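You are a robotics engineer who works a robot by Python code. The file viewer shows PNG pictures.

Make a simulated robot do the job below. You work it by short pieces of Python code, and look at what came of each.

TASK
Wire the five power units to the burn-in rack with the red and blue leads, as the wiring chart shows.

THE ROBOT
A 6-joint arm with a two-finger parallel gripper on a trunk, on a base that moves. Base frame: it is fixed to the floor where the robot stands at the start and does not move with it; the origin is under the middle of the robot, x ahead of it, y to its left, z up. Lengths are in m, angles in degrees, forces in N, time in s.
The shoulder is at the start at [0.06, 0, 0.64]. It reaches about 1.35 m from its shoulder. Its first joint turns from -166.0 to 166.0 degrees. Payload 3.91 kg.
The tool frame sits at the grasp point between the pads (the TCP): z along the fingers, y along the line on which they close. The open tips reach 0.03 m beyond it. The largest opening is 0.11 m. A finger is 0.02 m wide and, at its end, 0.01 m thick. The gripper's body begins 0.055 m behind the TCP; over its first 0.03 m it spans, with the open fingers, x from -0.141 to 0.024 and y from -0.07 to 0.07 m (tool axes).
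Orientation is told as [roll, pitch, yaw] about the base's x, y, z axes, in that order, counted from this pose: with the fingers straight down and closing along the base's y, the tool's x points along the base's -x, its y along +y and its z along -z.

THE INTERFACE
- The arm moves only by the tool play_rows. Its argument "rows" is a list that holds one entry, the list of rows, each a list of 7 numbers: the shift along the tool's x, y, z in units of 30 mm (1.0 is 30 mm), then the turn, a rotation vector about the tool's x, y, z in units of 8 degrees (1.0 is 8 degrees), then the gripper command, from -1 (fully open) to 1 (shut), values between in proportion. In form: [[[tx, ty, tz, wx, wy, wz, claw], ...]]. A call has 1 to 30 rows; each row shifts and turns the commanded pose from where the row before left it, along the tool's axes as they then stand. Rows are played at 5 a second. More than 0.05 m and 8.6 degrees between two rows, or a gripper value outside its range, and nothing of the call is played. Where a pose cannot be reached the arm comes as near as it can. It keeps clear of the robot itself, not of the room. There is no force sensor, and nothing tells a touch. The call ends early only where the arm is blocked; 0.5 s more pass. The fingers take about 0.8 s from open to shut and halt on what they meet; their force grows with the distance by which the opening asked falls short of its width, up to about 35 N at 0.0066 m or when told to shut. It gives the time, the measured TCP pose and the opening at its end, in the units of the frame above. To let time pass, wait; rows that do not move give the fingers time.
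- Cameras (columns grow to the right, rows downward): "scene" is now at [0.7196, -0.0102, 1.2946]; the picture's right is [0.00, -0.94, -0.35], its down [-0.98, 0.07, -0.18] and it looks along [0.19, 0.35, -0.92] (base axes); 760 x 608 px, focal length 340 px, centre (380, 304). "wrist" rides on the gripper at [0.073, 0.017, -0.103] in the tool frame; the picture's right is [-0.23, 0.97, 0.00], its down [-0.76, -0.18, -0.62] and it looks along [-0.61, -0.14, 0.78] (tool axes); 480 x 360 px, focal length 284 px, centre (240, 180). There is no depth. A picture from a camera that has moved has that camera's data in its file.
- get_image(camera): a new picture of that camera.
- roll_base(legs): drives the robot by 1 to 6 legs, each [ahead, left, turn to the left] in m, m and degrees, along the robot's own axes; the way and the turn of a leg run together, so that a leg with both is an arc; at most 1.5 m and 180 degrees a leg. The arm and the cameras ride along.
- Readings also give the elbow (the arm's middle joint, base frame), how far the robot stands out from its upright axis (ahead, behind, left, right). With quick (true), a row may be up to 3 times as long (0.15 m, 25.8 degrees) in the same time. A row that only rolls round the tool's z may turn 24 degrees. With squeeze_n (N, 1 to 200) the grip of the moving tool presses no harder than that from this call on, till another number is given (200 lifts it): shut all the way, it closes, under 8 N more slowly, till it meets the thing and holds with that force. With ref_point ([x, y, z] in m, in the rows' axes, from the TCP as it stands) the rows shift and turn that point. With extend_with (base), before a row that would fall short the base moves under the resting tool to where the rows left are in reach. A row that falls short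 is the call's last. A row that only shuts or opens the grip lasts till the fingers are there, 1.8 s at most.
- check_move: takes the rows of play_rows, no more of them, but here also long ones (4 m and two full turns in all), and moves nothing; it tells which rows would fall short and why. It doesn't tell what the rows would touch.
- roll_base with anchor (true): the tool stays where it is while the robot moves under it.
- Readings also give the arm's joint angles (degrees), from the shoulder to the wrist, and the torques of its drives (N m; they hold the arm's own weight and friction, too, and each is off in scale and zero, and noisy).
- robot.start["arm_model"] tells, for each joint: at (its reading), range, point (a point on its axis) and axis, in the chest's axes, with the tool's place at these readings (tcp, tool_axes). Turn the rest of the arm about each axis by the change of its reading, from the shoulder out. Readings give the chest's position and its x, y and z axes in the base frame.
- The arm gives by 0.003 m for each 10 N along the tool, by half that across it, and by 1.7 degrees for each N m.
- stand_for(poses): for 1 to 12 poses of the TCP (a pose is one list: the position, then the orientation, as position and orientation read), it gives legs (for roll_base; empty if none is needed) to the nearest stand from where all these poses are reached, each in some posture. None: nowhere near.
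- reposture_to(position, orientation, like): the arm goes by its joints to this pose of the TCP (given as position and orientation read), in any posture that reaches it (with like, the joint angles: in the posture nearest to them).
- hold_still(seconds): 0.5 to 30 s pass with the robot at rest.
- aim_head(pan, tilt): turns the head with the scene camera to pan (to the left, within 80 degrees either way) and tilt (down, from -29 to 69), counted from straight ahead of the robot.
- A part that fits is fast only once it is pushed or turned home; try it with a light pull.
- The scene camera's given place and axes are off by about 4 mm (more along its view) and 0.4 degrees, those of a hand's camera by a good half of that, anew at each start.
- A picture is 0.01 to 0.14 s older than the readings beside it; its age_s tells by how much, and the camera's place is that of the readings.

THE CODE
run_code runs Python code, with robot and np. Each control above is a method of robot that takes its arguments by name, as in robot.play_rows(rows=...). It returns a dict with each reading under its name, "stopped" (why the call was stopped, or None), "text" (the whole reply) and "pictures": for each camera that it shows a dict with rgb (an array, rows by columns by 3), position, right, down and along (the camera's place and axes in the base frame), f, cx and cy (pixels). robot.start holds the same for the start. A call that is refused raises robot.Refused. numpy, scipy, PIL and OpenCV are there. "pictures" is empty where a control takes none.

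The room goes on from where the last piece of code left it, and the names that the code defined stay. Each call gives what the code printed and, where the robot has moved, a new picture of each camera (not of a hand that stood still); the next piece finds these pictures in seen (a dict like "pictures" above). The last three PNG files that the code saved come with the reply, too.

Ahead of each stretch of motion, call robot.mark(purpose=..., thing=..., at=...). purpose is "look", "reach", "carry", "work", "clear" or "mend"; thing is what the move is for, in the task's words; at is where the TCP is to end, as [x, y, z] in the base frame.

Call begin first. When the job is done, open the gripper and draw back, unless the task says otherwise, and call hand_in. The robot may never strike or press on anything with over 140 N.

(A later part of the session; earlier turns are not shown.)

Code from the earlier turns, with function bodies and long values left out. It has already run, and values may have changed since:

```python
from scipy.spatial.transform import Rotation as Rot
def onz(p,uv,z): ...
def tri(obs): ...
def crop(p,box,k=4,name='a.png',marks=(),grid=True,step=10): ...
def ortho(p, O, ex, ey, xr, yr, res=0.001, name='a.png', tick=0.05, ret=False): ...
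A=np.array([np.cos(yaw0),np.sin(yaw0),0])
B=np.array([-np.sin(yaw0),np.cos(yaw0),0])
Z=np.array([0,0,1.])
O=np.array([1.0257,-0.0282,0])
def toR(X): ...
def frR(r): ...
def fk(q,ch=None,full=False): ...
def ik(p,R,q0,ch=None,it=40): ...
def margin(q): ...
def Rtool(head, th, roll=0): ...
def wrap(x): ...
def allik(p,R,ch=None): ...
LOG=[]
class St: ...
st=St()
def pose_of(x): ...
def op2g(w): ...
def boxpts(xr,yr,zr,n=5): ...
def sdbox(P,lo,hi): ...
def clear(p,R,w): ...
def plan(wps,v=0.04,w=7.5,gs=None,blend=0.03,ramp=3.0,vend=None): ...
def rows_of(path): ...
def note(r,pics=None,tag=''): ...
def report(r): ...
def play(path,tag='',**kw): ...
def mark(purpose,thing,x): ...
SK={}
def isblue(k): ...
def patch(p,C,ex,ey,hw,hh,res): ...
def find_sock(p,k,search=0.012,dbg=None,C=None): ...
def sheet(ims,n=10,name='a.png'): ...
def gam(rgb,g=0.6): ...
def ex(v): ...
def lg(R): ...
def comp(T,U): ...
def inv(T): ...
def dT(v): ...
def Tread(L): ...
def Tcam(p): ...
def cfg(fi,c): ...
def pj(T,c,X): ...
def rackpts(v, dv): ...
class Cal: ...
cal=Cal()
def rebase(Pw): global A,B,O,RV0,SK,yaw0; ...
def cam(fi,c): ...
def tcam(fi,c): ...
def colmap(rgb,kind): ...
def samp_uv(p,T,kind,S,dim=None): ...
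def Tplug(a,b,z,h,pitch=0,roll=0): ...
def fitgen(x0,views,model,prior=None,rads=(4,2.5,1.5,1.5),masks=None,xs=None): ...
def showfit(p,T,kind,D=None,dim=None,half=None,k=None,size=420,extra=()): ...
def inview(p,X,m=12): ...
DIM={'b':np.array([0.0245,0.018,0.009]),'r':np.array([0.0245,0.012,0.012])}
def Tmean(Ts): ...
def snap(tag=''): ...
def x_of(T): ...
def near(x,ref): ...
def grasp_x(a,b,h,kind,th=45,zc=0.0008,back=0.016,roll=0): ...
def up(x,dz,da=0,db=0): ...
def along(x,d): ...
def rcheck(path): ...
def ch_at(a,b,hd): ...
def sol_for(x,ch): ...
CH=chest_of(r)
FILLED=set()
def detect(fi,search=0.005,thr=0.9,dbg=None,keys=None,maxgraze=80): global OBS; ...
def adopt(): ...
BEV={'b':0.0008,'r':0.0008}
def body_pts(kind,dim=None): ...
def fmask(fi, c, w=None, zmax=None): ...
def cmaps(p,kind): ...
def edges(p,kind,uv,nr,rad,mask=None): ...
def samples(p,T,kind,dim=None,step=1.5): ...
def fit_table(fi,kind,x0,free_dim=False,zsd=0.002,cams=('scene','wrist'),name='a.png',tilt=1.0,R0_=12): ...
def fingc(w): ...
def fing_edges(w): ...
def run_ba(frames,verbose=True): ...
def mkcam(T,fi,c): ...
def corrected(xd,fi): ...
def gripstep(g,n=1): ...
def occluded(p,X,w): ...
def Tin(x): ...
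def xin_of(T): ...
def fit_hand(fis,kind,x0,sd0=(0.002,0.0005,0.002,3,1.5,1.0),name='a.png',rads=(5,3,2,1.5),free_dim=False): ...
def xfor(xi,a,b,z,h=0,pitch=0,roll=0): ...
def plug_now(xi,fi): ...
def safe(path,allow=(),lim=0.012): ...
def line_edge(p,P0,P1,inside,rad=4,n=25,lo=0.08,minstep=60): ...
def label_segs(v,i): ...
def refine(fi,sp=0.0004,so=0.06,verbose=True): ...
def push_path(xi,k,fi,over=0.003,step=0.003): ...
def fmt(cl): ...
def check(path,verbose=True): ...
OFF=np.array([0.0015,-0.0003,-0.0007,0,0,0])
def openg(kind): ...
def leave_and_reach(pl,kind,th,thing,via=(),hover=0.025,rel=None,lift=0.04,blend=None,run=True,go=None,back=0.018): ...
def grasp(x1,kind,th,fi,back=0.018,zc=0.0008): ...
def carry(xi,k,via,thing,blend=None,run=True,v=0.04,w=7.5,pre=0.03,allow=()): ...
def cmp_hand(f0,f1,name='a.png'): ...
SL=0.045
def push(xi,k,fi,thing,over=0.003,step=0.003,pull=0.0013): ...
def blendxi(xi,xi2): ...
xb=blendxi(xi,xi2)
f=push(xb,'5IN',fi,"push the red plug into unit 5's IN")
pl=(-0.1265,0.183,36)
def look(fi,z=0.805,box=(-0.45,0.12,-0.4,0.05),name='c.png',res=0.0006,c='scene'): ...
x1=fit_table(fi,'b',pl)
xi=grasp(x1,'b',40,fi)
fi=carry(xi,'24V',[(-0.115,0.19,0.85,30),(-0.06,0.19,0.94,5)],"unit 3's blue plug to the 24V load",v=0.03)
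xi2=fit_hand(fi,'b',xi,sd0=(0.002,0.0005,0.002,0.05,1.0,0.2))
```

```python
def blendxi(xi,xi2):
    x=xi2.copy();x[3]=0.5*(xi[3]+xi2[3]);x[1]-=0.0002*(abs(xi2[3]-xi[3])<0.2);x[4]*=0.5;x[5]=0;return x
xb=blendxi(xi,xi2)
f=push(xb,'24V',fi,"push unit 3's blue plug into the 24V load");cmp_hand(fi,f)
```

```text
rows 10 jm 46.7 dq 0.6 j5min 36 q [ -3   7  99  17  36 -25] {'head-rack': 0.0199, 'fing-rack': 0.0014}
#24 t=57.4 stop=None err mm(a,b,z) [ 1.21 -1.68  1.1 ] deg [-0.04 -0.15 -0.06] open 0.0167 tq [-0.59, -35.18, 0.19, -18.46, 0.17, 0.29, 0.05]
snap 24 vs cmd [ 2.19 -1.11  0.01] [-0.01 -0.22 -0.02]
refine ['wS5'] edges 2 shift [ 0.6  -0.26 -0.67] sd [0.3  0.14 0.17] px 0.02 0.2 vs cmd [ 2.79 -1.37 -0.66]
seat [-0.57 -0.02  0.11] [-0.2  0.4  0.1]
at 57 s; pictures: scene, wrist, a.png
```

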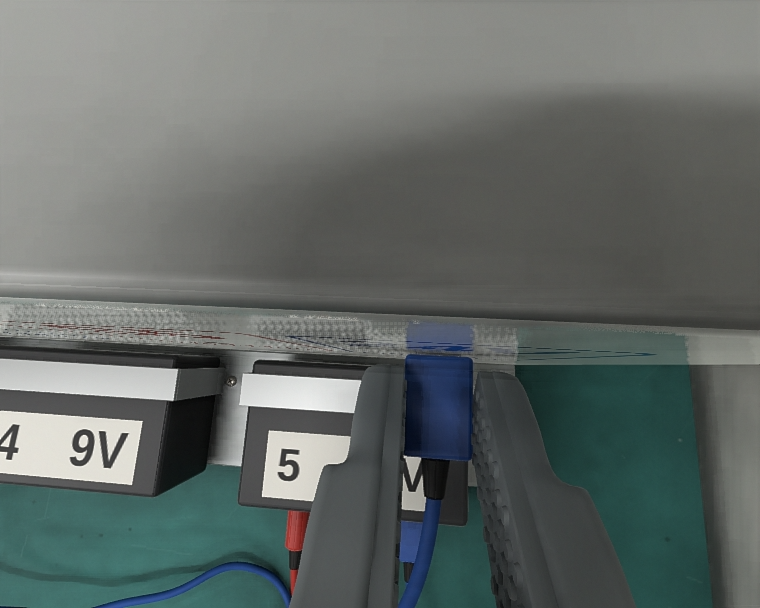

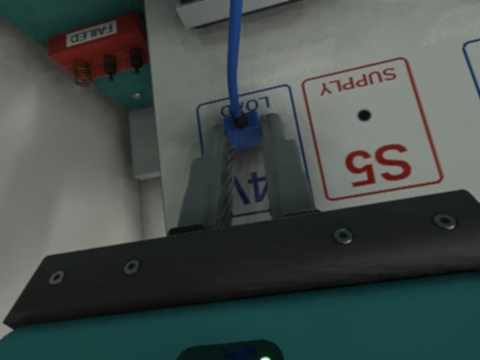

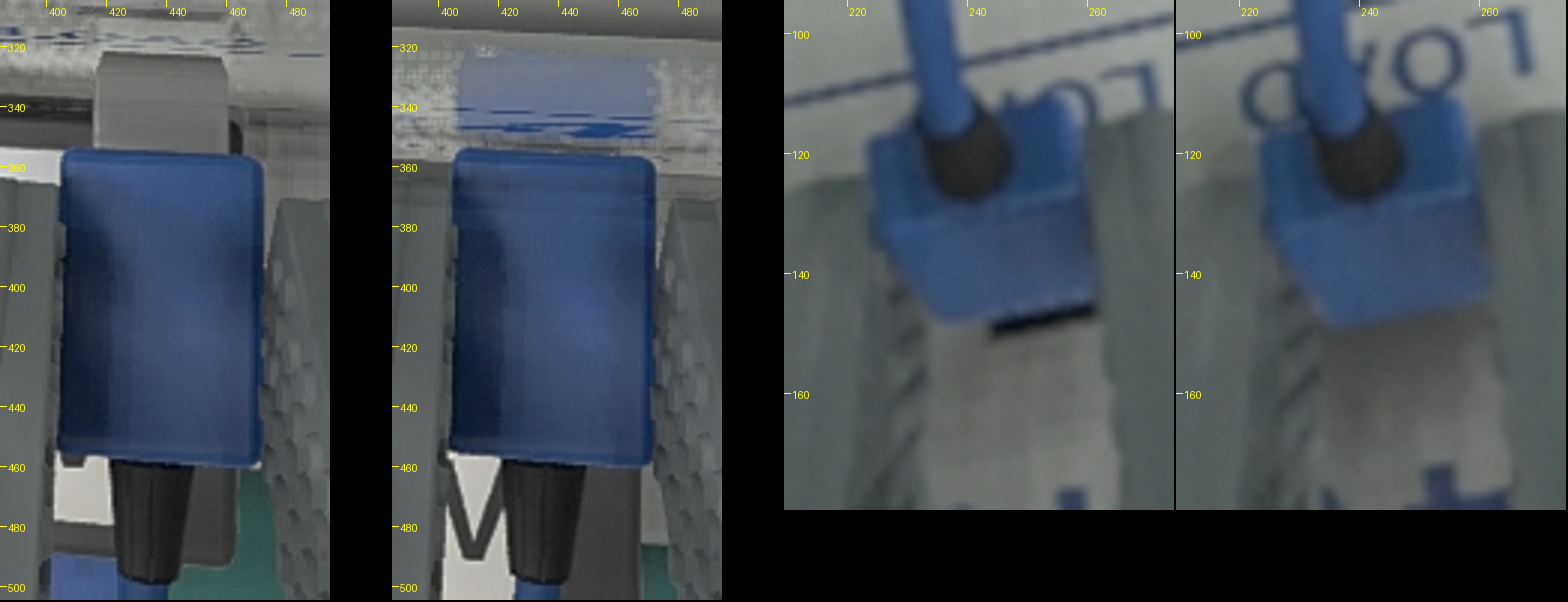

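```python
mark('work',"seat unit 3's blue plug in the 24V load",up(st.x,0,0.002))
r=play(np.array([np.r_[up(st.x,0,0.002),1]]),'ease');f2=snap();refine(f2,sp=0.0006,so=0.1);print('seat',np.round((plug_now(xb,f2)[:3]-SK['24V'])*1e3,2),SK['24V'])
ims=[np.array(crop(gam(LOG[k]['pics']['scene']['rgb'],0.75),(390,315,490,375),8,None,step=10)) for k in(f,f2)];sheet(ims,2)
```

```text
#25 t=57.7 stop=None err mm(a,b,z) [-0.79 -1.68  1.2 ] deg [-0.12 -0.15  0.08] open 0.0167 tq [-0.12, -33.75, 0.11, -19.68, 0.24, -0.56, 0.03]
snap 25 vs cmd [ 0.71 -1.64 -0.22] [-0.05 -0.15  0.04]
refine ['wS5'] edges 3 shift [ 0.33  0.29 -0.44] sd [0.25 0.13 0.15] px 0.02 0.11 vs cmd [ 1.04 -1.36 -0.66]
seat [-0.34  0.02  0.07] [0.075  0.058  0.9299]
at 58 s; pictures: scene, wrist, a.png
```

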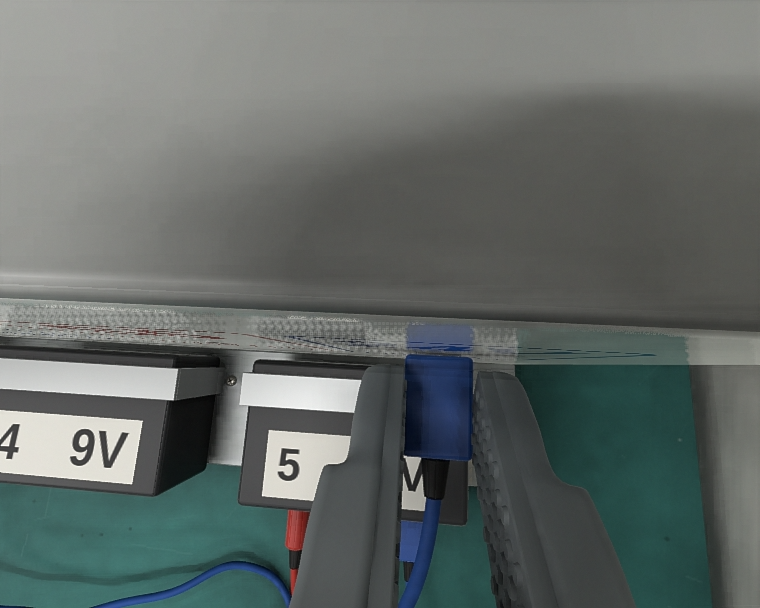

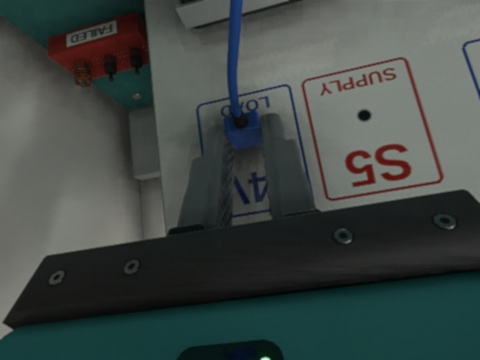

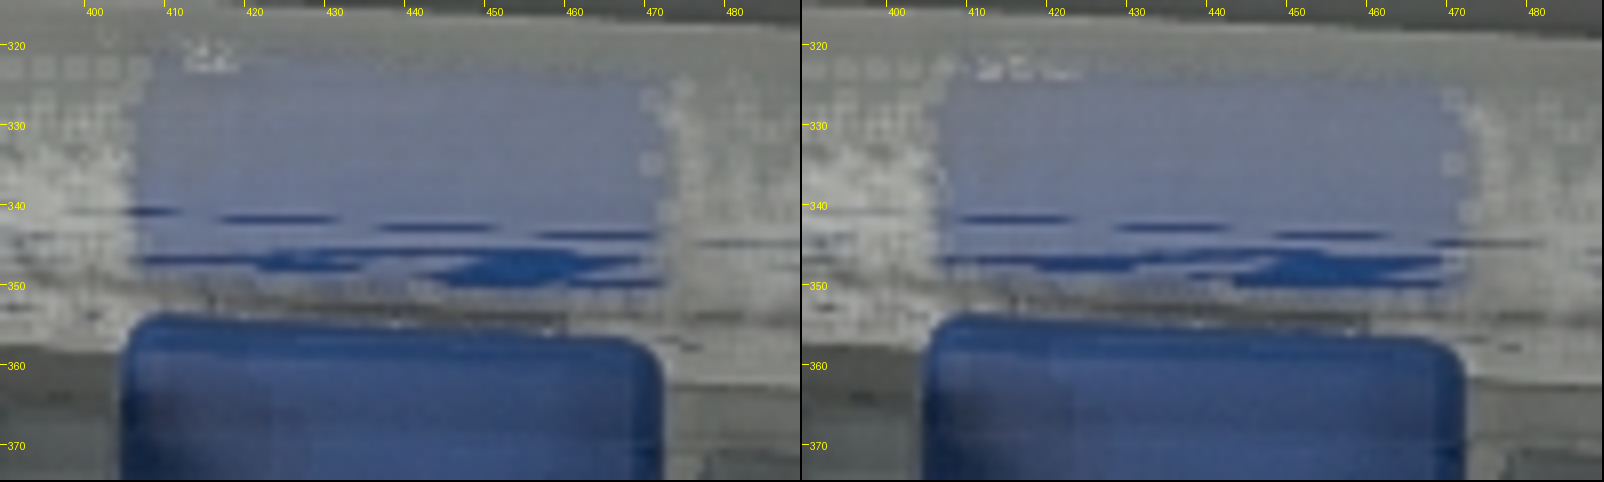

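```python
mark('work',"press unit 3's blue plug home in the 24V load",up(st.x,0,0.005))
r=play(np.array([np.r_[up(st.x,0,0.0025),1],np.r_[up(st.x,0,0.005),1]]),'press');f3=snap();refine(f3,sp=0.0006,so=0.1);print('seat',np.round((plug_now(xb,f3)[:3]-SK['24V'])*1e3,2),SK['24V'])
ims=[np.array(crop(gam(LOG[k]['pics']['scene']['rgb'],0.75),(390,325,490,470),6,None,step=10)) for k in(f2,f3)]+[np.array(crop(gam(LOG[18]['pics']['scene']['rgb'],0.7),(610,280,730,360),5,None,step=10))];sheet(ims,3)
```

```text
#26 t=58.4 stop=None err mm(a,b,z) [-2.65 -0.53  0.3 ] deg [0.12 0.75 0.07] open 0.0167 tq [-3.67, -30.78, -0.25, -23.8, 0.92, -2.81, -0.04]
snap 26 vs cmd [-2.82 -1.34  0.03] [0.08 0.7  0.06]
refine ['wS5'] edges 2 shift [-0.09  0.01 -0.27] sd [0.29 0.14 0.17] px 0.05 0.13 vs cmd [-2.91 -1.33 -0.24]
seat [0.34 0.12 0.05] [0.075  0.058  0.9299]
at 58 s; pictures: scene, wrist, a.png
```

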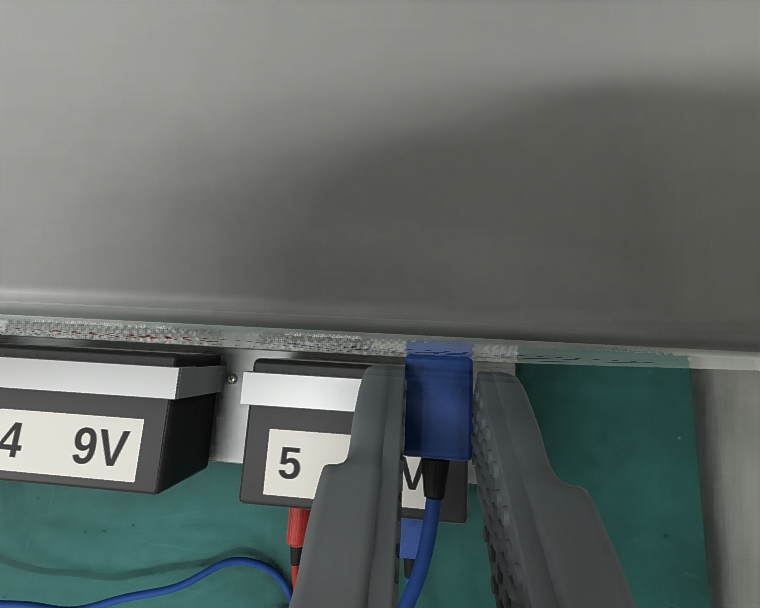

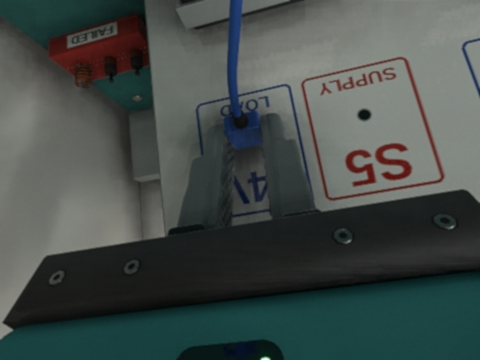

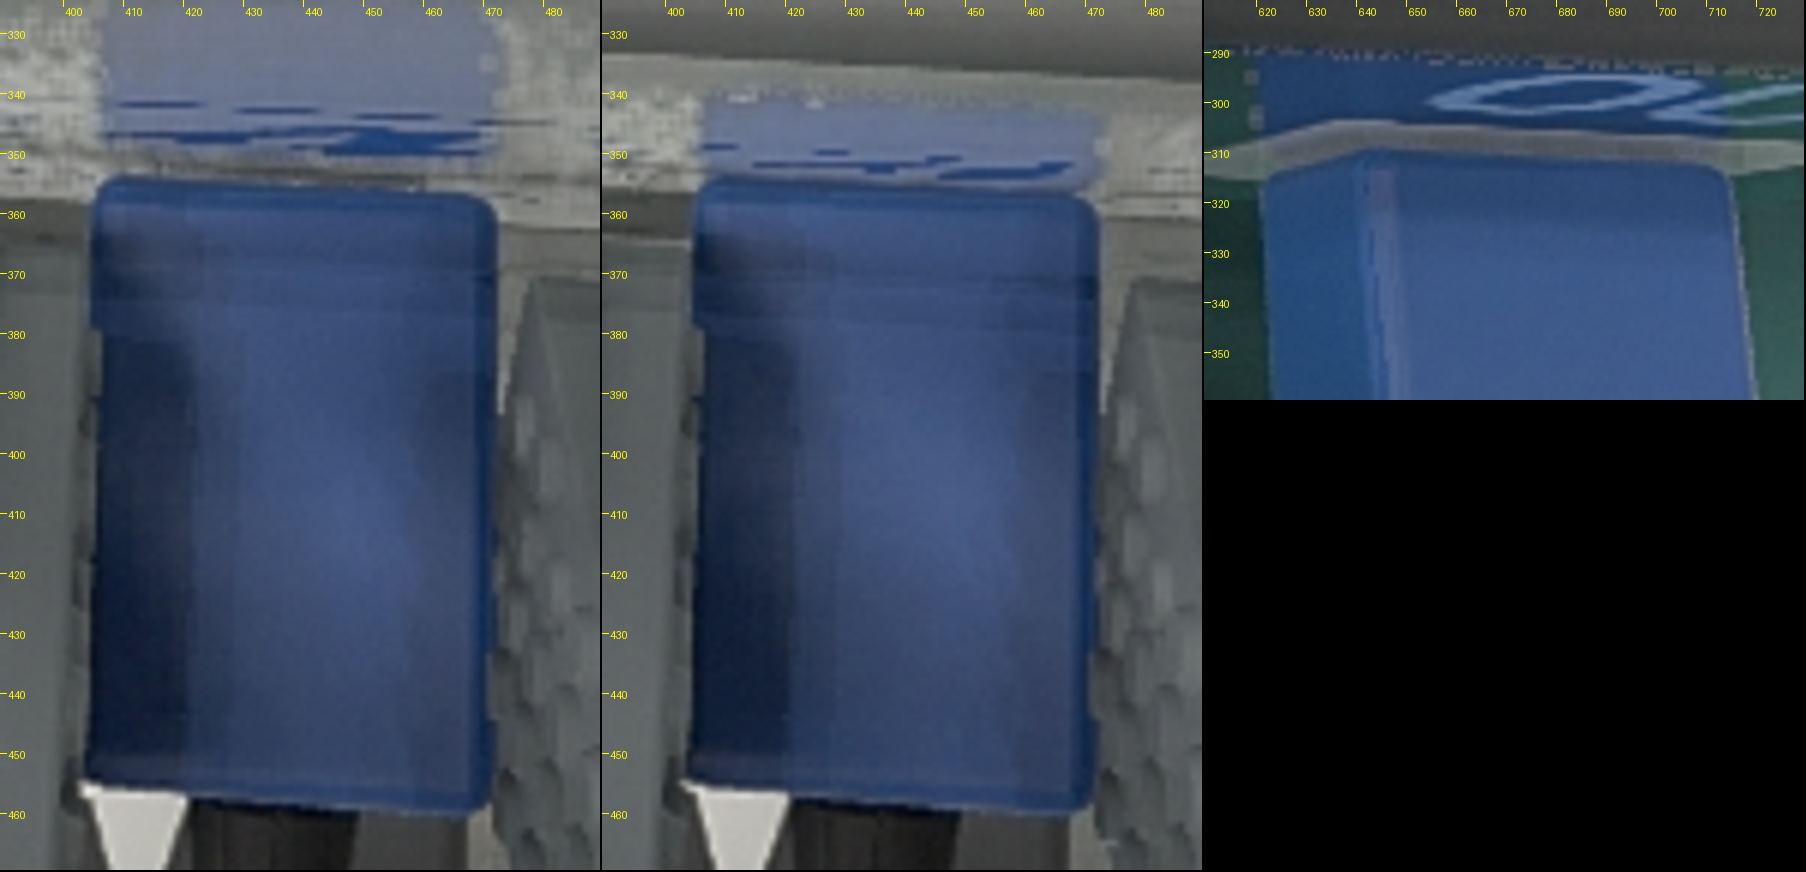

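```python
def push(xi,k,fi,thing,over=0.0055,step=0.0035,end=0.0008):
    sk=SK[k];now=plug_now(xi,fi);a0=now[0]-sk[0]
    offa=(toR(cal.T[fi][0])-toR(LOG[fi]['p']))[0];ex_=0.7*(offa-1.4e-3)   # a slow push runs with less lead than a quick stop
    aa=np.r_[a0+0.0005,a0+0.002,np.linspace(a0+0.002,over+ex_,int(np.ceil((over+ex_-a0-0.002)/step))+1)[1:],over+ex_,0.003+ex_,end+ex_]
    P=np.array([np.r_[corrected(xfor(xi,sk[0]+a,sk[1],sk[2]),fi),1.0] for a in aa])
    q0=ik(st.p,st.R,st.q)[0];q1=ik(*pose_of(corrected(xfor(xi,sk[0]-0.008,sk[1],sk[2]),fi)),q0)[0];d=q1[0]-q0[0]
    if d*st.j1dir<-0.02:
        rad=np.linalg.norm((st.p-CH[0])[:2]);P[:,1]+=st.j1dir*np.radians(min(SL,abs(d)))*rad;print('j1 slack added',st.j1dir,round(d,3))
    safe(P,allow=('fing-table','fing-units','fing-rack'),lim=0.006)
    mark('work',thing,corrected(xfor(xi,*sk),fi));r=play(P,'push');f=snap();FILLED.add(k);refine(f,sp=0.0006,so=0.1)
    print('seat',np.round((plug_now(xi,f)[:3]-sk)*1e3,2),np.round(plug_now(xi,f)[3:],1))
    return f
def leave_to(wps,kind,thing,target,relax=0.0,lift=0.04,blend=None,run=True):
    """open, draw back and go on toward the next plug, stopping at the last waypoint for a picture"""
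    g1=openg(kind);rel=op2g(st.r['opening']+0.013);g0=st.g;x00=st.x.copy()
    x0=up(st.x,0,-relax);w1=up(along(x0,-0.02),lift-0.015,-0.005)
    st.g=rel;st.x=x0
    try: path=plan([w1]+list(wps),gs=[rel]+[g1]*len(wps),blend=blend or [0.025]+[0.12]*(len(wps)-1))
    finally: st.g=g0;st.x=x00
    safe(path,allow=('fing-units','fing-rack'))
    if not run: return path
    mark('clear','let go of the seated plug',w1)
    play(np.array(([np.r_[x0,g0]] if relax else [])+[np.r_[x0,rel]]),'open')
    mark('reach',thing,target);play(path,'way');return snap()
p=cam(21,'scene');a_=toR(onz(p,(104,456),0.806));b_=toR(onz(p,(140,533),0.806));print('Ra2',a_,np.degrees(np.arctan2(*(a_-b_)[[1,0]])))
h=np.degrees(np.arctan2(*(a_-b_)[[1,0]]))
fi=leave_to([[-0.2,0.16,0.95,h*0.7,40,0]],'r','red lead of unit 5 (second plug)',grasp_x(a_[0],a_[1],h,'r',40),relax=0.003,lift=0.025)
look(fi,box=(-0.5,0.12,-0.4,0.1))
```

```text
Ra2 [-0.23    0.2492  0.806 ] 74.06830404175322
rows 11 jm 29.2 dq 11.4 j5min 36 q [  4 -10 118  43  66 -90] {'fing-rack': 0.0052}
#27 t=59.5 stop=None err mm(a,b,z) [ 0.76  0.07 -0.5 ] deg [-0.04  0.35  0.14] open 0.03 tq [-0.28, -34.77, -0.19, -21.22, 0.17, -0.97, 0.1]
#28 t=62.3 stop=None err mm(a,b,z) [ 1.22 -1.31  2.  ] deg [-0.03  0.12  0.18] open 0.0287 tq [-0.53, -15.48, -0.27, -20.59, 0.87, -0.03, 0.09]
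snap 28 vs cmd [ 1.42 -1.62  1.01] [0.02 0.01 0.14]
at 62 s; pictures: scene, wrist, c.png
```

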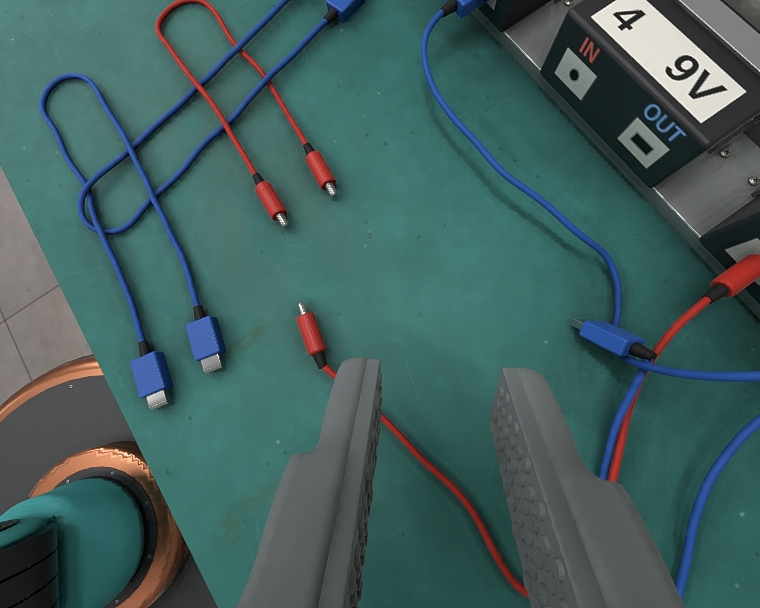

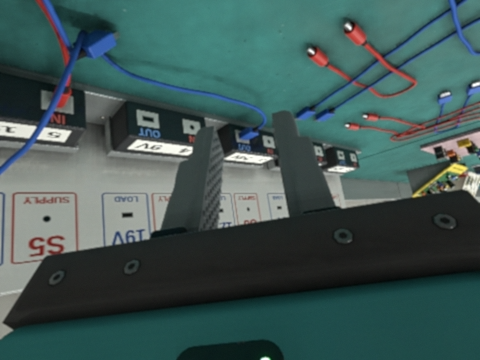

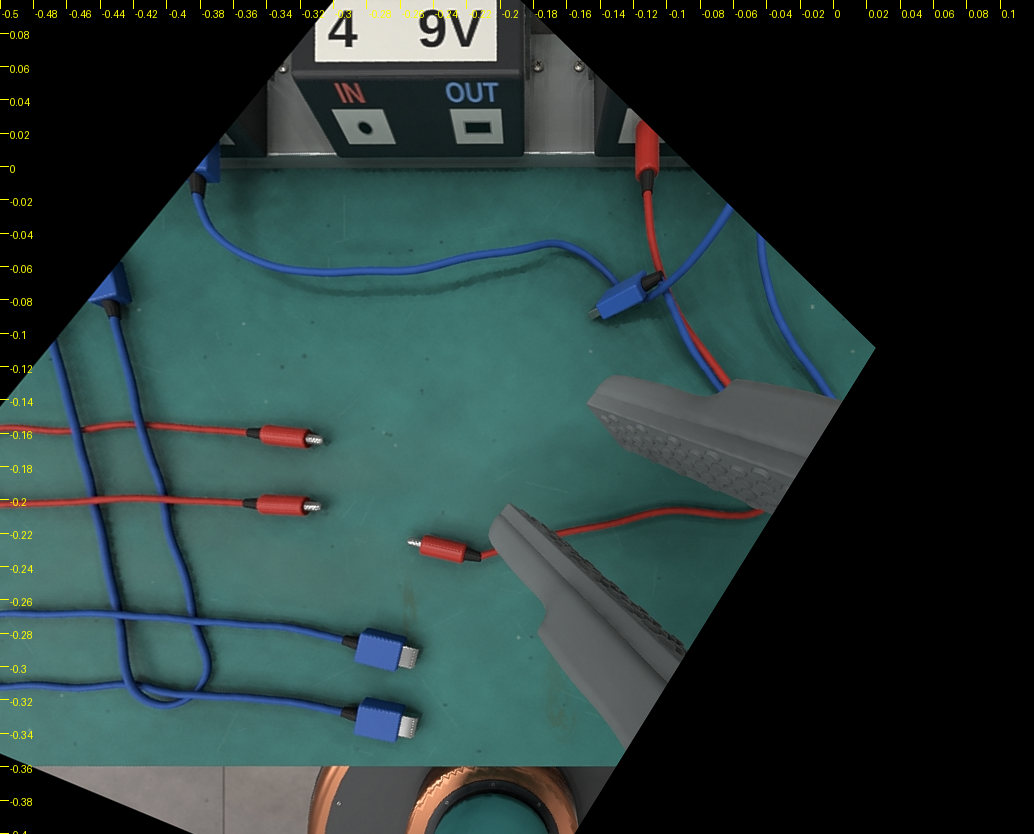

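```python
crop(gam(LOG[fi]['pics']['scene']['rgb'],0.8),(540,230,760,520),4,'a.png',step=20)
crop(gam(LOG[fi]['pics']['wrist']['rgb'],0.7),(0,0,200,200),6,'b.png',step=20)
crop(gam(LOG[25]['pics']['scene']['rgb'],0.8),(200,480,480,608),4,'c.png',step=20)
```

```text
at 62 s; pictures: a.png, b.png, c.png
```

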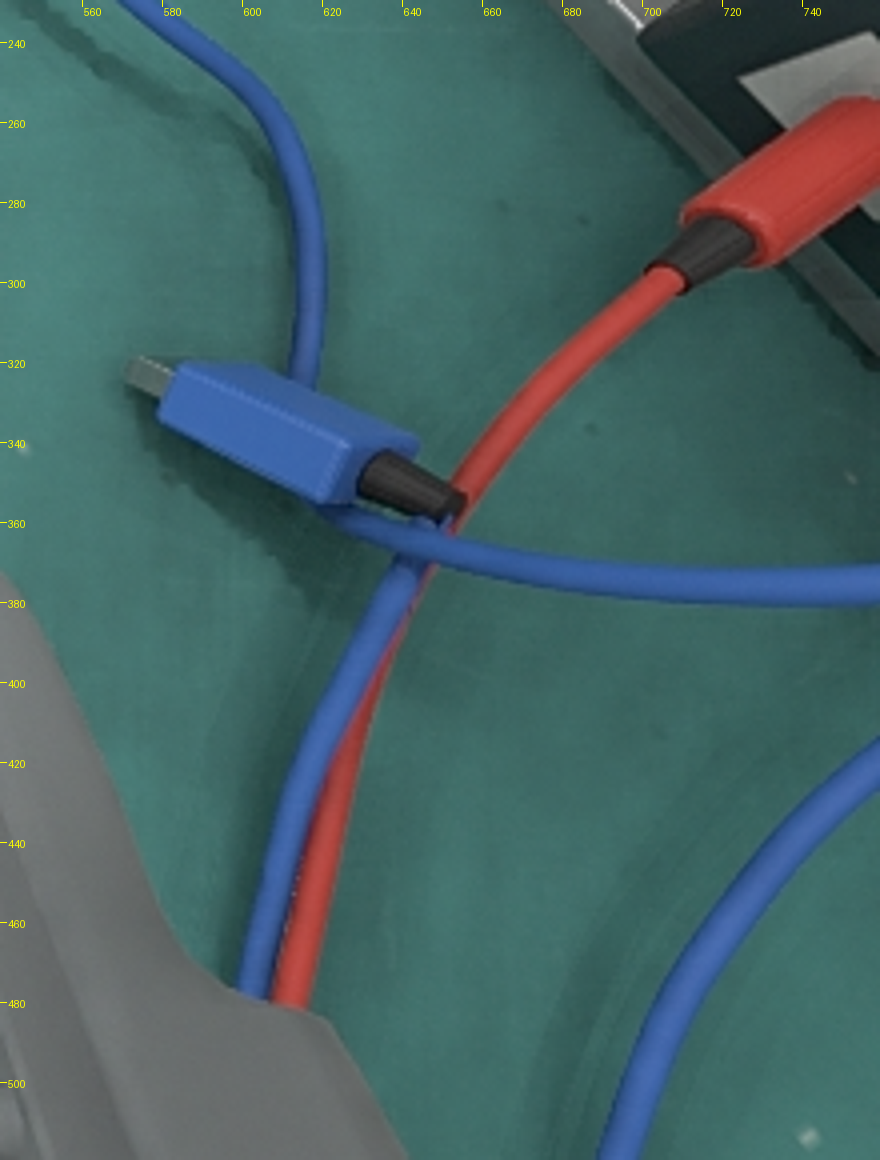

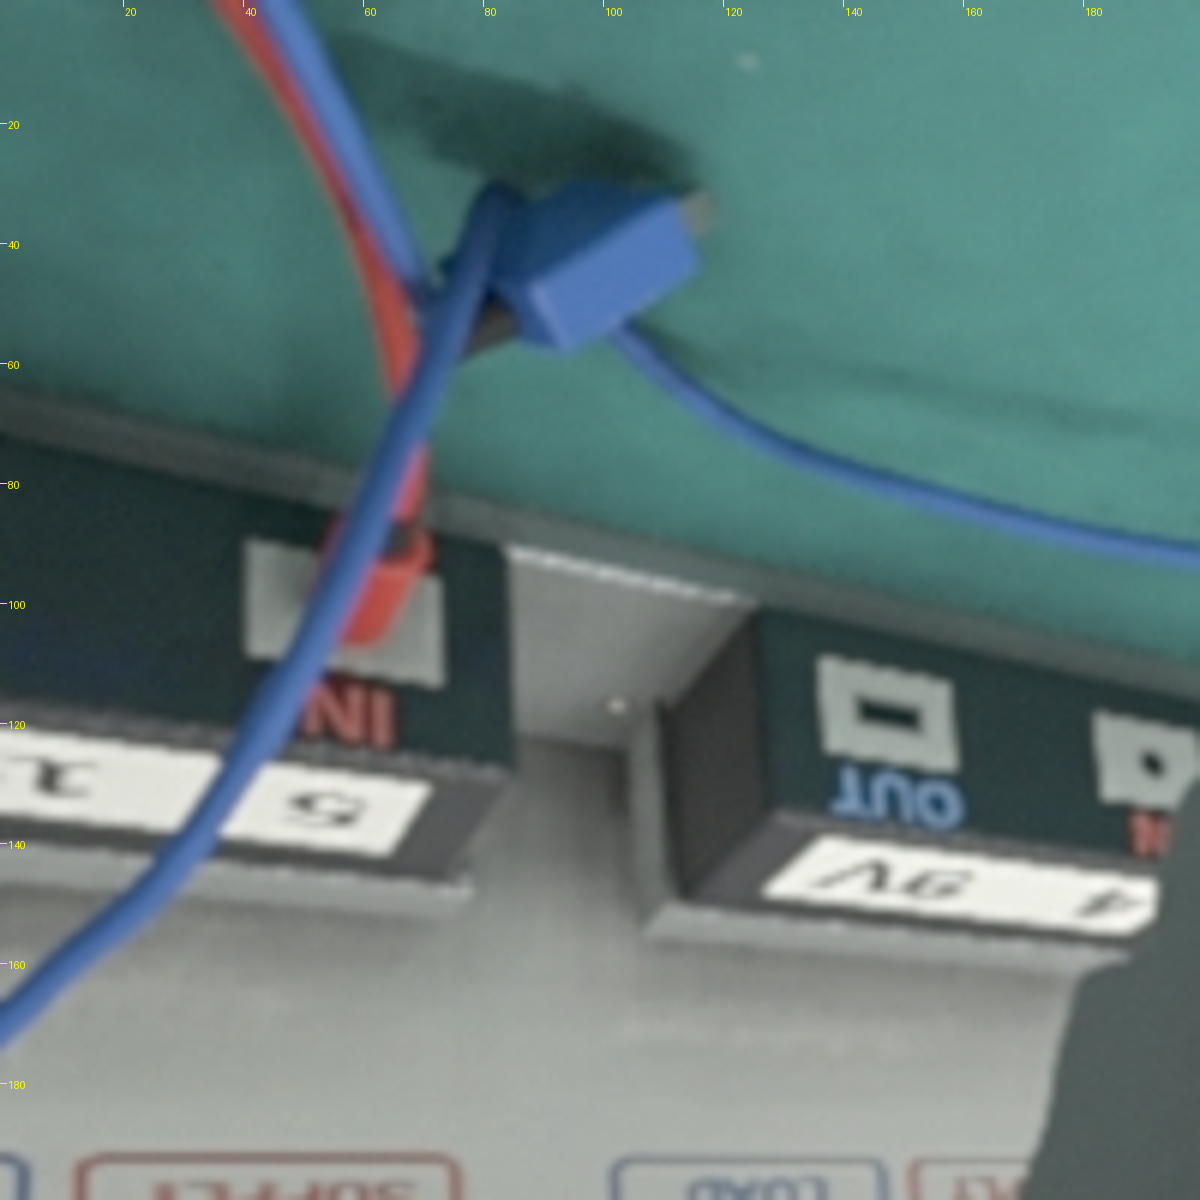

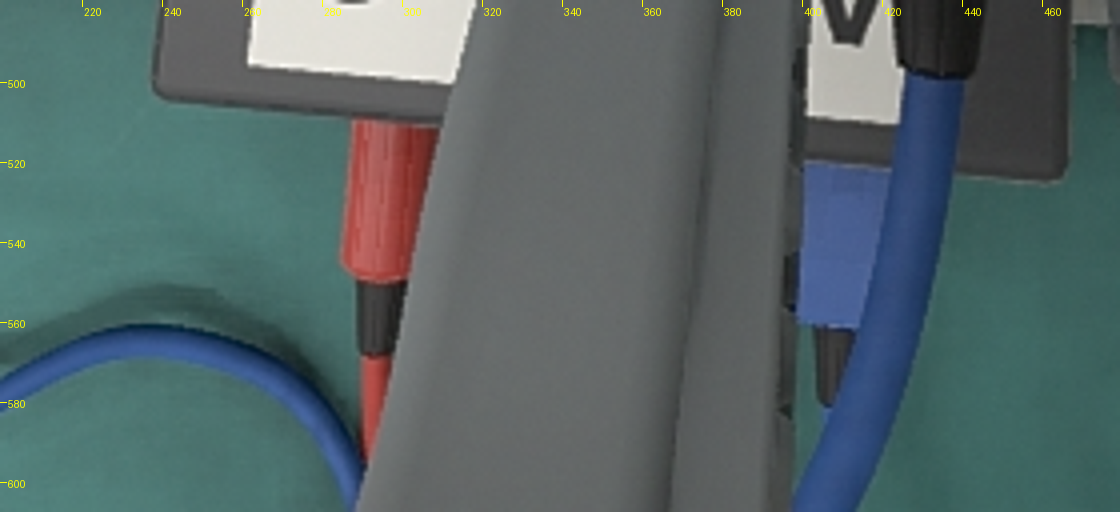

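```python
refine(fi)
p,q=cam(fi,'scene'),cam(fi,'wrist')
for k,a_,b_ in [('tip',(572.5,322),(117,35.5)),('rear top corner near',(626.5,340),(93.5,57.5)),('rear top corner2',(620,355),(88,47)),('front top',(579,333),(112,33)),('front top2',(585,321),(115,44)),('relief end',(654,355),(75,57))]:
    X,e=tri([(p,a_),(q,b_)]);print(k,toR(X),np.round(e,1).ravel())
def fit_free(fi,kind,x0,name='a.png',rads=(6,4,3,2,1.5),cams=('scene','wrist')):
    vs=[(cam(fi,c),c) for c in cams];ms=[fmask(fi,c) for c in cams];d0=np.r_[DIM[kind],BEV[kind]];x0=np.array(x0,float)
    x,sd,D,e=fitgen(x0,vs,lambda x,key:(Tplug(*x),kind,d0),lambda y:(y-x0)/np.array([.004,.004,.004,8,8,8 if kind=='b' else .01]),rads,ms,xs=np.r_[[1e-3]*3,[1]*3])
    print('plug',np.round(x[:3],4),np.round(x[3:],1),'sd',np.round(sd[:3]*1e3,2),np.round(sd[3:],1),'e %.2f'%e,[len(d[0]) for d in D])
    if name: sheet([showfit(p,Tplug(*x),kind,d,d0,size=520) for (p,_),d in zip(vs,D)],2,name)
    return x
```

```text
refine ['s4OUT', 's4IN', 'wS5', 'w19V', 'w4OUT', 'wS3', 'w9V'] edges 0 shift [ 0.17 -0.11  0.46] sd [0.19 0.2  0.29] px 0.1 - vs cmd [ 1.58 -1.72  1.46]
tip [-0.0903  0.1461  0.8094] [ 1.7  0.2  1.  -0.5]
rear top corner near [-0.0861  0.1281  0.8341] [-0.4 -0.1 -0.2  0.1]
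rear top corner2 [-0.0924  0.1229  0.8312] [ 0.  0.  0. -0.]
front top [-0.0937  0.1401  0.8127] [-0.1 -0.  -0.1  0. ]
front top2 [-0.0881  0.1443  0.8168] [ 0.4  0.1  0.2 -0.1]
relief end [-0.082   0.1159  0.8362] [-2.6 -0.4 -1.2  0.9]
at 62 s; pictures: none, as the robot has not moved
```

```python
c1,c2,c3,c4=[np.array(v) for v in([-0.0861,0.1281,0.8341],[-0.0924,0.1229,0.8312],[-0.0937,0.1401,0.8127],[-0.0881,0.1443,0.8168])]
xd=(c3+c4-c1-c2);xd/=np.linalg.norm(xd);zd=(c1-c2+c4-c3);zd-=xd*(zd@xd);zd/=np.linalg.norm(zd);yd=np.cross(zd,xd)
print(xd,yd,zd)
side=yd if yd[2]<0 else -yd
org=(c3+c4)/2+side*0.009
M=np.array([xd,yd,zd]).T;h,pi_,ro=Rot.from_matrix(M).as_euler('ZYX',degrees=True);print(org,h,-pi_,ro)
xh=fit_free(fi,'b',np.r_[org,h,-pi_,ro])
def trace(fi,sc_pts,wr_pts):
    p,q=cam(fi,'scene'),cam(fi,'wrist');W=np.array(wr_pts,float);W=np.vstack([np.linspace(a,b,30) for a,b in zip(W[:-1],W[1:])]);out=[]
    for u in sc_pts:
        best=min((tri([(p,u),(q,w)]) for w in W),key=lambda t:np.abs(t[1]).sum());out.append(toR(best[0]));print(u,np.round(toR(best[0]),3),round(float(np.abs(best[1]).sum()),1))
    return np.array(out)
print('Bh 24V side');trace(fi,[(755,376),(720,376),(680,372),(650,365),(630,359)],[(0,170),(25,146),(45,112),(62,78),(73,55),(79,38),(82,31)])
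print('Bh 3OUT side');trace(fi,[(615,320),(617,290),(612,262),(590,238),(520,186)],[(102,54),(115,66),(130,77),(160,86),(200,92),(240,100),(262,112)])
print('Bv');trace(fi,[(642,370),(630,395),(615,430),(606,465)],[(70,49),(62,35),(53,16),(46,0)])
print('Ra');trace(fi,[(700,303),(675,322),(660,345),(632,410),(617,460)],[(68,88),(67,70),(66,55),(58,35),(47,15),(38,0)])
```

```text
[-0.0672  0.6806 -0.7295] [-0.6961  0.4918  0.523 ] [0.7148 0.543  0.4407]
[-0.0846  0.1378  0.81  ] 95.6426467957811 -46.84750121457887 49.87912338439142
plug [-0.0853  0.1389  0.8104] [ 96.6 -46.7  46.9] sd [0.15 0.11 0.15] [0.8 0.7 0.7] e 0.11 [71, 43]
Bh 24V side
(755, 376) [-0.077  0.101  0.874] 0.1
(720, 376) [-0.082  0.104  0.866] 1.2
(680, 372) [-0.087  0.109  0.853] 0.3
(650, 365) [-0.088  0.114  0.84 ] 0.4
(630, 359) [-0.087  0.117  0.827] 0.1
Bh 3OUT side
(615, 320) [-0.078  0.137  0.822] 1.8
(617, 290) [-0.053  0.146  0.804] 0.1
(612, 262) [-0.047  0.162  0.809] 0.2
(590, 238) [-0.055  0.182  0.82 ] 0.5
(520, 186) [-0.07   0.231  0.826] 0.6
Bv
(642, 370) [-0.088  0.11   0.83 ] 0.1
(630, 395) [-0.099  0.102  0.826] 0.1
(615, 430) [-0.118  0.094  0.828] 0.9
(606, 465) [-0.138  0.091  0.845] 5.4
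Ra
(700, 303) [-0.04   0.121  0.831] 0.2
(675, 322) [-0.052  0.118  0.823] 0.1
(660, 345) [-0.069  0.114  0.826] 0.1
(632, 410) [-0.105  0.097  0.828] 0.1
(617, 460) [-0.131  0.088  0.841] 3.7
at 62 s; pictures: a.png
```

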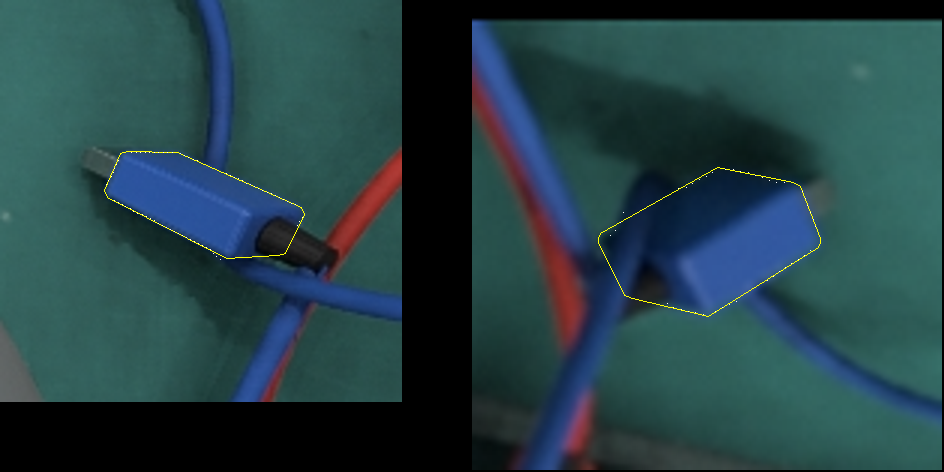

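```python
xl=[-0.31,0.09,0.97,15,40,0]
path=safe(plan([xl]));mark('look',"crossed leads in front of unit 5",xl);play(path,'look');fi=snap();refine(fi)
look(fi,box=(-0.3,0.12,-0.36,0.06),res=0.0004)
```

```text
rows 8 jm 20.1 dq 5.6 j5min 54 q [ 14 -24 127  36  54 -63] {}
#29 t=64.4 stop=None err mm(a,b,z) [ 1.25 -0.62  0.3 ] deg [-0.2  -0.16 -0.03] open 0.0287 tq [0.57, -0.25, -0.38, -21.45, 0.57, -0.42, 0.08]
snap 29 vs cmd [ 1.48 -0.91  0.67] [-0.13 -0.17  0.04]
refine ['wS5', 'w4IN', 'w12V', 'wS3', 'w3IN', 'w9V', 'wS2', 'w2OUT'] edges 0 shift [0.14 0.34 0.4 ] sd [0.34 0.33 0.38] px 0.14 - vs cmd [ 1.62 -0.57  1.07]
at 64 s; pictures: scene, wrist, c.png
```

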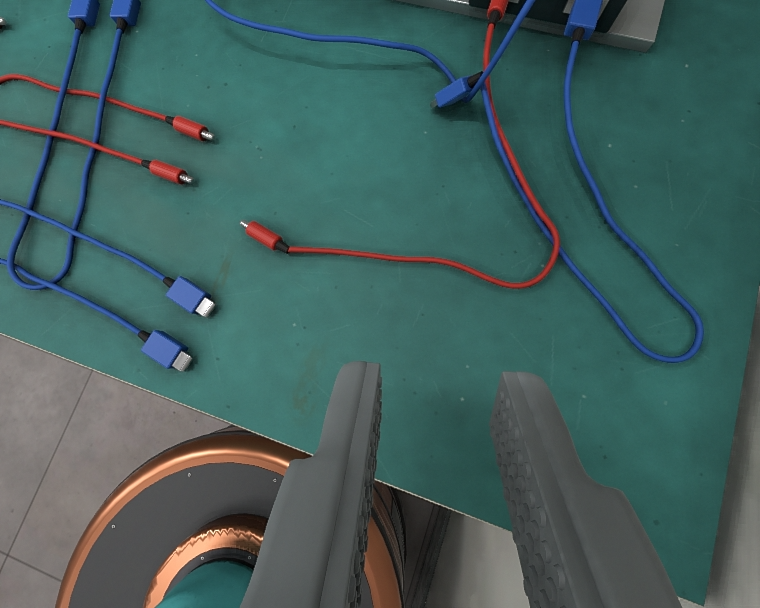

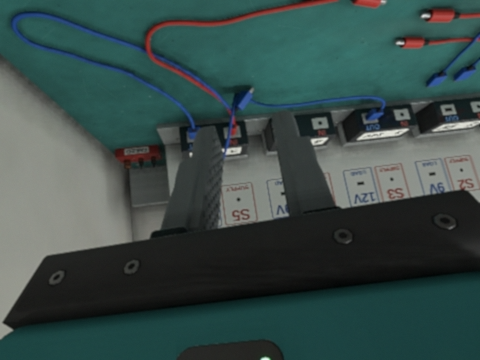

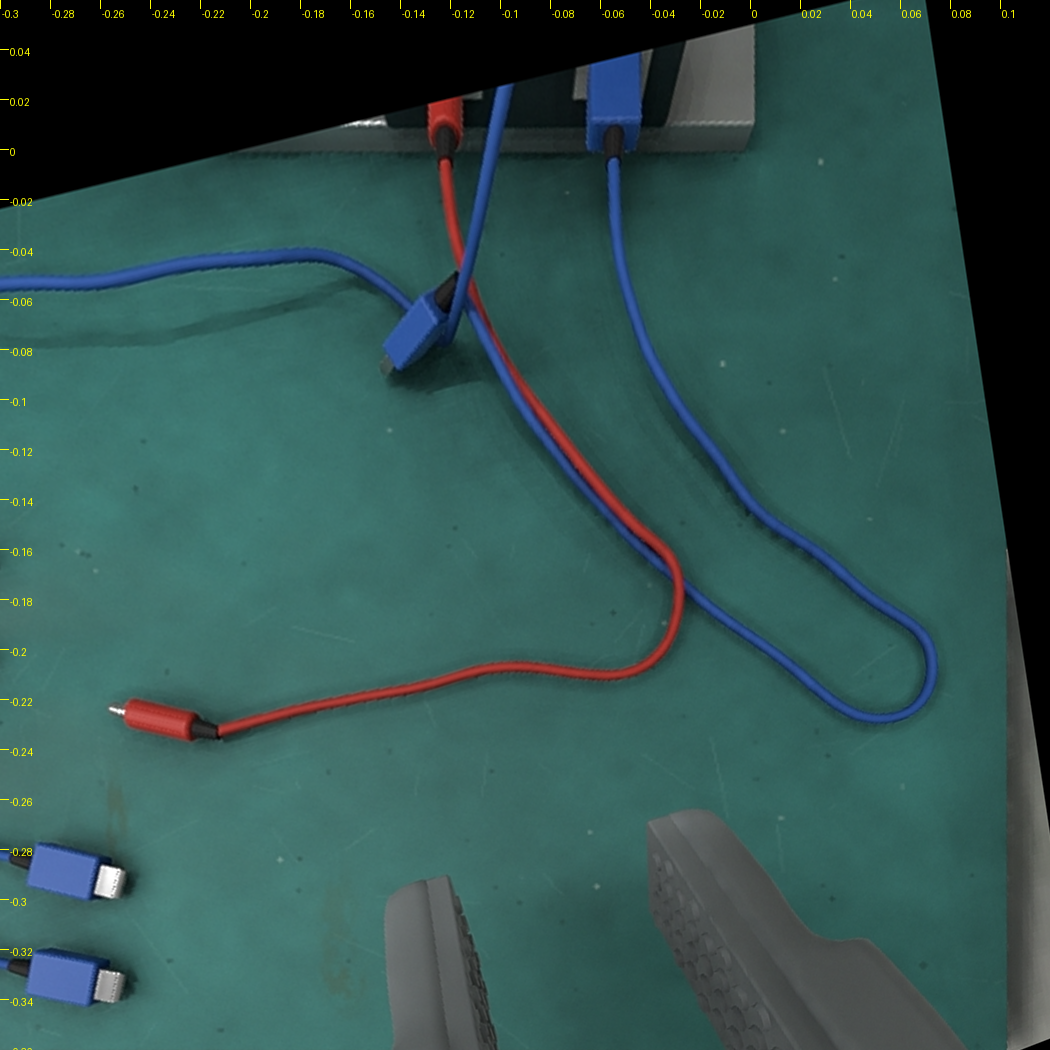

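```python
xh2=fit_free(fi,'b',xh,name='b.png')
vs=[(cam(f,c),c) for f in(28,29) for c in('scene','wrist')];ms=[fmask(f,c) for f in(28,29) for c in('scene','wrist')];d0=np.r_[DIM['b'],BEV['b']]
xh3,sd,D,e=fitgen(xh,vs,lambda x,key:(Tplug(*x),'b',d0),lambda y:(y-xh)/np.array([.004,.004,.004,8,8,8]),(3,2,1.5),ms,xs=np.r_[[1e-3]*3,[1]*3]);print(xh3,e)
TP=Tplug(*xh3);xd,yd,zd=TP[1].T
crop(gam(LOG[29]['pics']['scene']['rgb'],0.8),(410,30,520,140),8,'a.png')
def thin_tool(TP,th,back,over):
    xd,yd,zd=TP[1].T;n=yd if yd[2]>0 else -yd;t=np.radians(th)
    z=np.sin(t)*xd-np.cos(t)*n;x=-(np.cos(t)*xd+np.sin(t)*n);R=np.array([x,np.cross(z,x),z]).T
    return (TP[0]-back*xd+over*z-0.03*z,R)
for th in (30,40,50):
    Tg=thin_tool(TP,th,0.007,0.003);xg=x_of(Tg);print(th,np.round(xg,3),fmt(clear(*Tg,0.022)),np.round(sol_for(xg,CH)[0]))
    for nm,P in [('Bh',[-0.087,0.117,0.827]),('Bh',[-0.088,0.114,0.84]),('Bh',[-0.082,0.104,0.866]),('Bh',[-0.053,0.146,0.804])]: print('   ',nm,np.round(Tg[1].T@(frR(P)-Tg[0])*1e3,1))
print(tri([(cam(29,'scene'),(469.5,97)),(cam(28,'wrist'),(82.5,31))]),toR(tri([(cam(29,'scene'),(469.5,97)),(cam(28,'wrist'),(82.5,31))])[0]))
```

```text
plug [-0.0842  0.1389  0.8095] [ 92.5 -48.2  44. ] sd [0.53 0.2  0.49] [2.2 1.3 1.7] e 0.20 [38, 27]
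[ -0.0852   0.1389   0.8103  96.2561 -46.6847  46.5396] 0.1326138263140725
30 [ -0.101   0.135   0.837 130.842 -25.613 -28.156] {'head-table': 0.0112, 'fing-table': -0.001} [  -8.   -3.  123.    9.   23. -142.]
    Bh [17.4  6.  17.2]
    Bh [24.4  2.2  6.4]
    Bh [ 45.1  -8.3 -10.1]
    Bh [ -0.2 -22.6  54.7]
40 [ -0.099   0.132   0.838 130.842 -15.613 -28.156] {'fing-table': 0.0003} [  -5.   -1.  120.   23.   34. -156.]
    Bh [15.5  6.  14.4]
    Bh [20.4  2.2  2.5]
    Bh [ 37.9  -8.3 -17.4]
    Bh [  4.6 -22.6  54.3]
50 [ -0.096   0.128   0.839 130.842  -5.613 -28.156] {'fing-table': 0.0017} [  -2.    1.  116.   29.   45. -163.]
    Bh [13.   6.  11.9]
    Bh [15.9  2.2 -0.7]
    Bh [ 29.6  -8.3 -23.3]
    Bh [  9.3 -22.6  53.1]
(array([0.9025, 0.057 , 0.8114]), [array([-2.3605,  1.815 ]), array([-2.2857,  1.3008])]) [-0.0811  0.121   0.8114]
at 64 s; pictures: b.png, a.png
```

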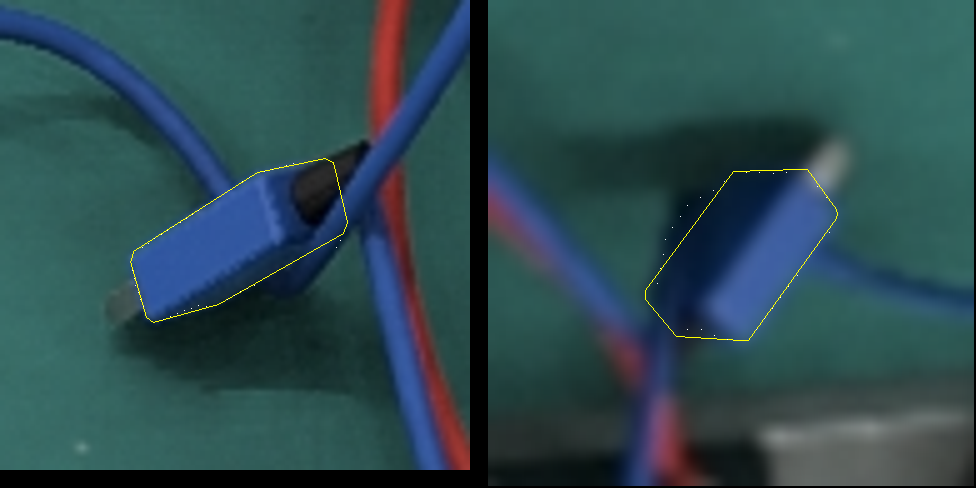

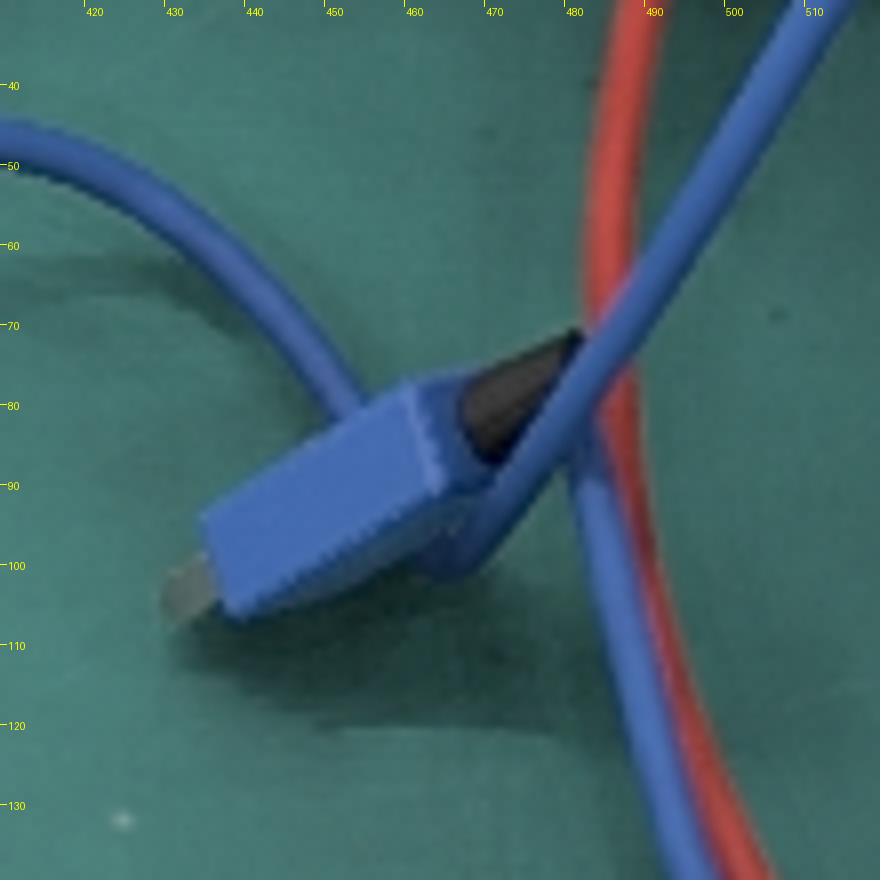

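```python
Tg=thin_tool(TP,40,0.007,0.002);xg=near(x_of(Tg),130);xp=along(xg,-0.03)-OFF;g22=op2g(0.022)
path=plan([along(xg,-0.08)-OFF-[0,0,0,8,-4,-2],xp],gs=[g22,g22],blend=[0.06]);safe(path);rcheck(path)
xin=comp(inv(Tg),TP)
def xthin(*v): return near(x_of(comp(Tplug(*v),inv(xin))),120)
for v in [(-0.092,0.165,0.828,92,-40,47),(-0.115,0.235,0.826,65,-25,48),(-0.125,0.245,0.812,55,-20,48),(-0.125,0.245,0.812,55,-28,50)]:
    x=xthin(*v);print(np.round(x,3),fmt(clear(*pose_of(x),0.02)),np.round(sol_for(x,CH)[0]))
```

```text
rows 21 jm 16.6 dq 7.4 j5min 37 q [  -4   -4  120   22   37 -155] {}
every row is in reach
[ -0.106   0.155   0.856 122.939  -8.925 -31.496] {'fing-table': 0.0187} [  -6.   -3.  120.   26.   37. -150.]
[ -0.135   0.227   0.851  85.833   7.893 -37.332] {'fing-table': 0.0139} [ -15.   -8.  127.   18.   25. -106.]
[ -0.147   0.238   0.836  72.117  13.906 -38.96 ] {'fing-table': -0.0019} [-17.  -9. 130.  10.  18. -86.]
[ -0.145   0.241   0.838  76.501   5.236 -34.579] {'fing-table': 0.0012} [-20.  -8. 127.  -7.  26. -71.]
at 64 s; pictures: scene, wrist
```

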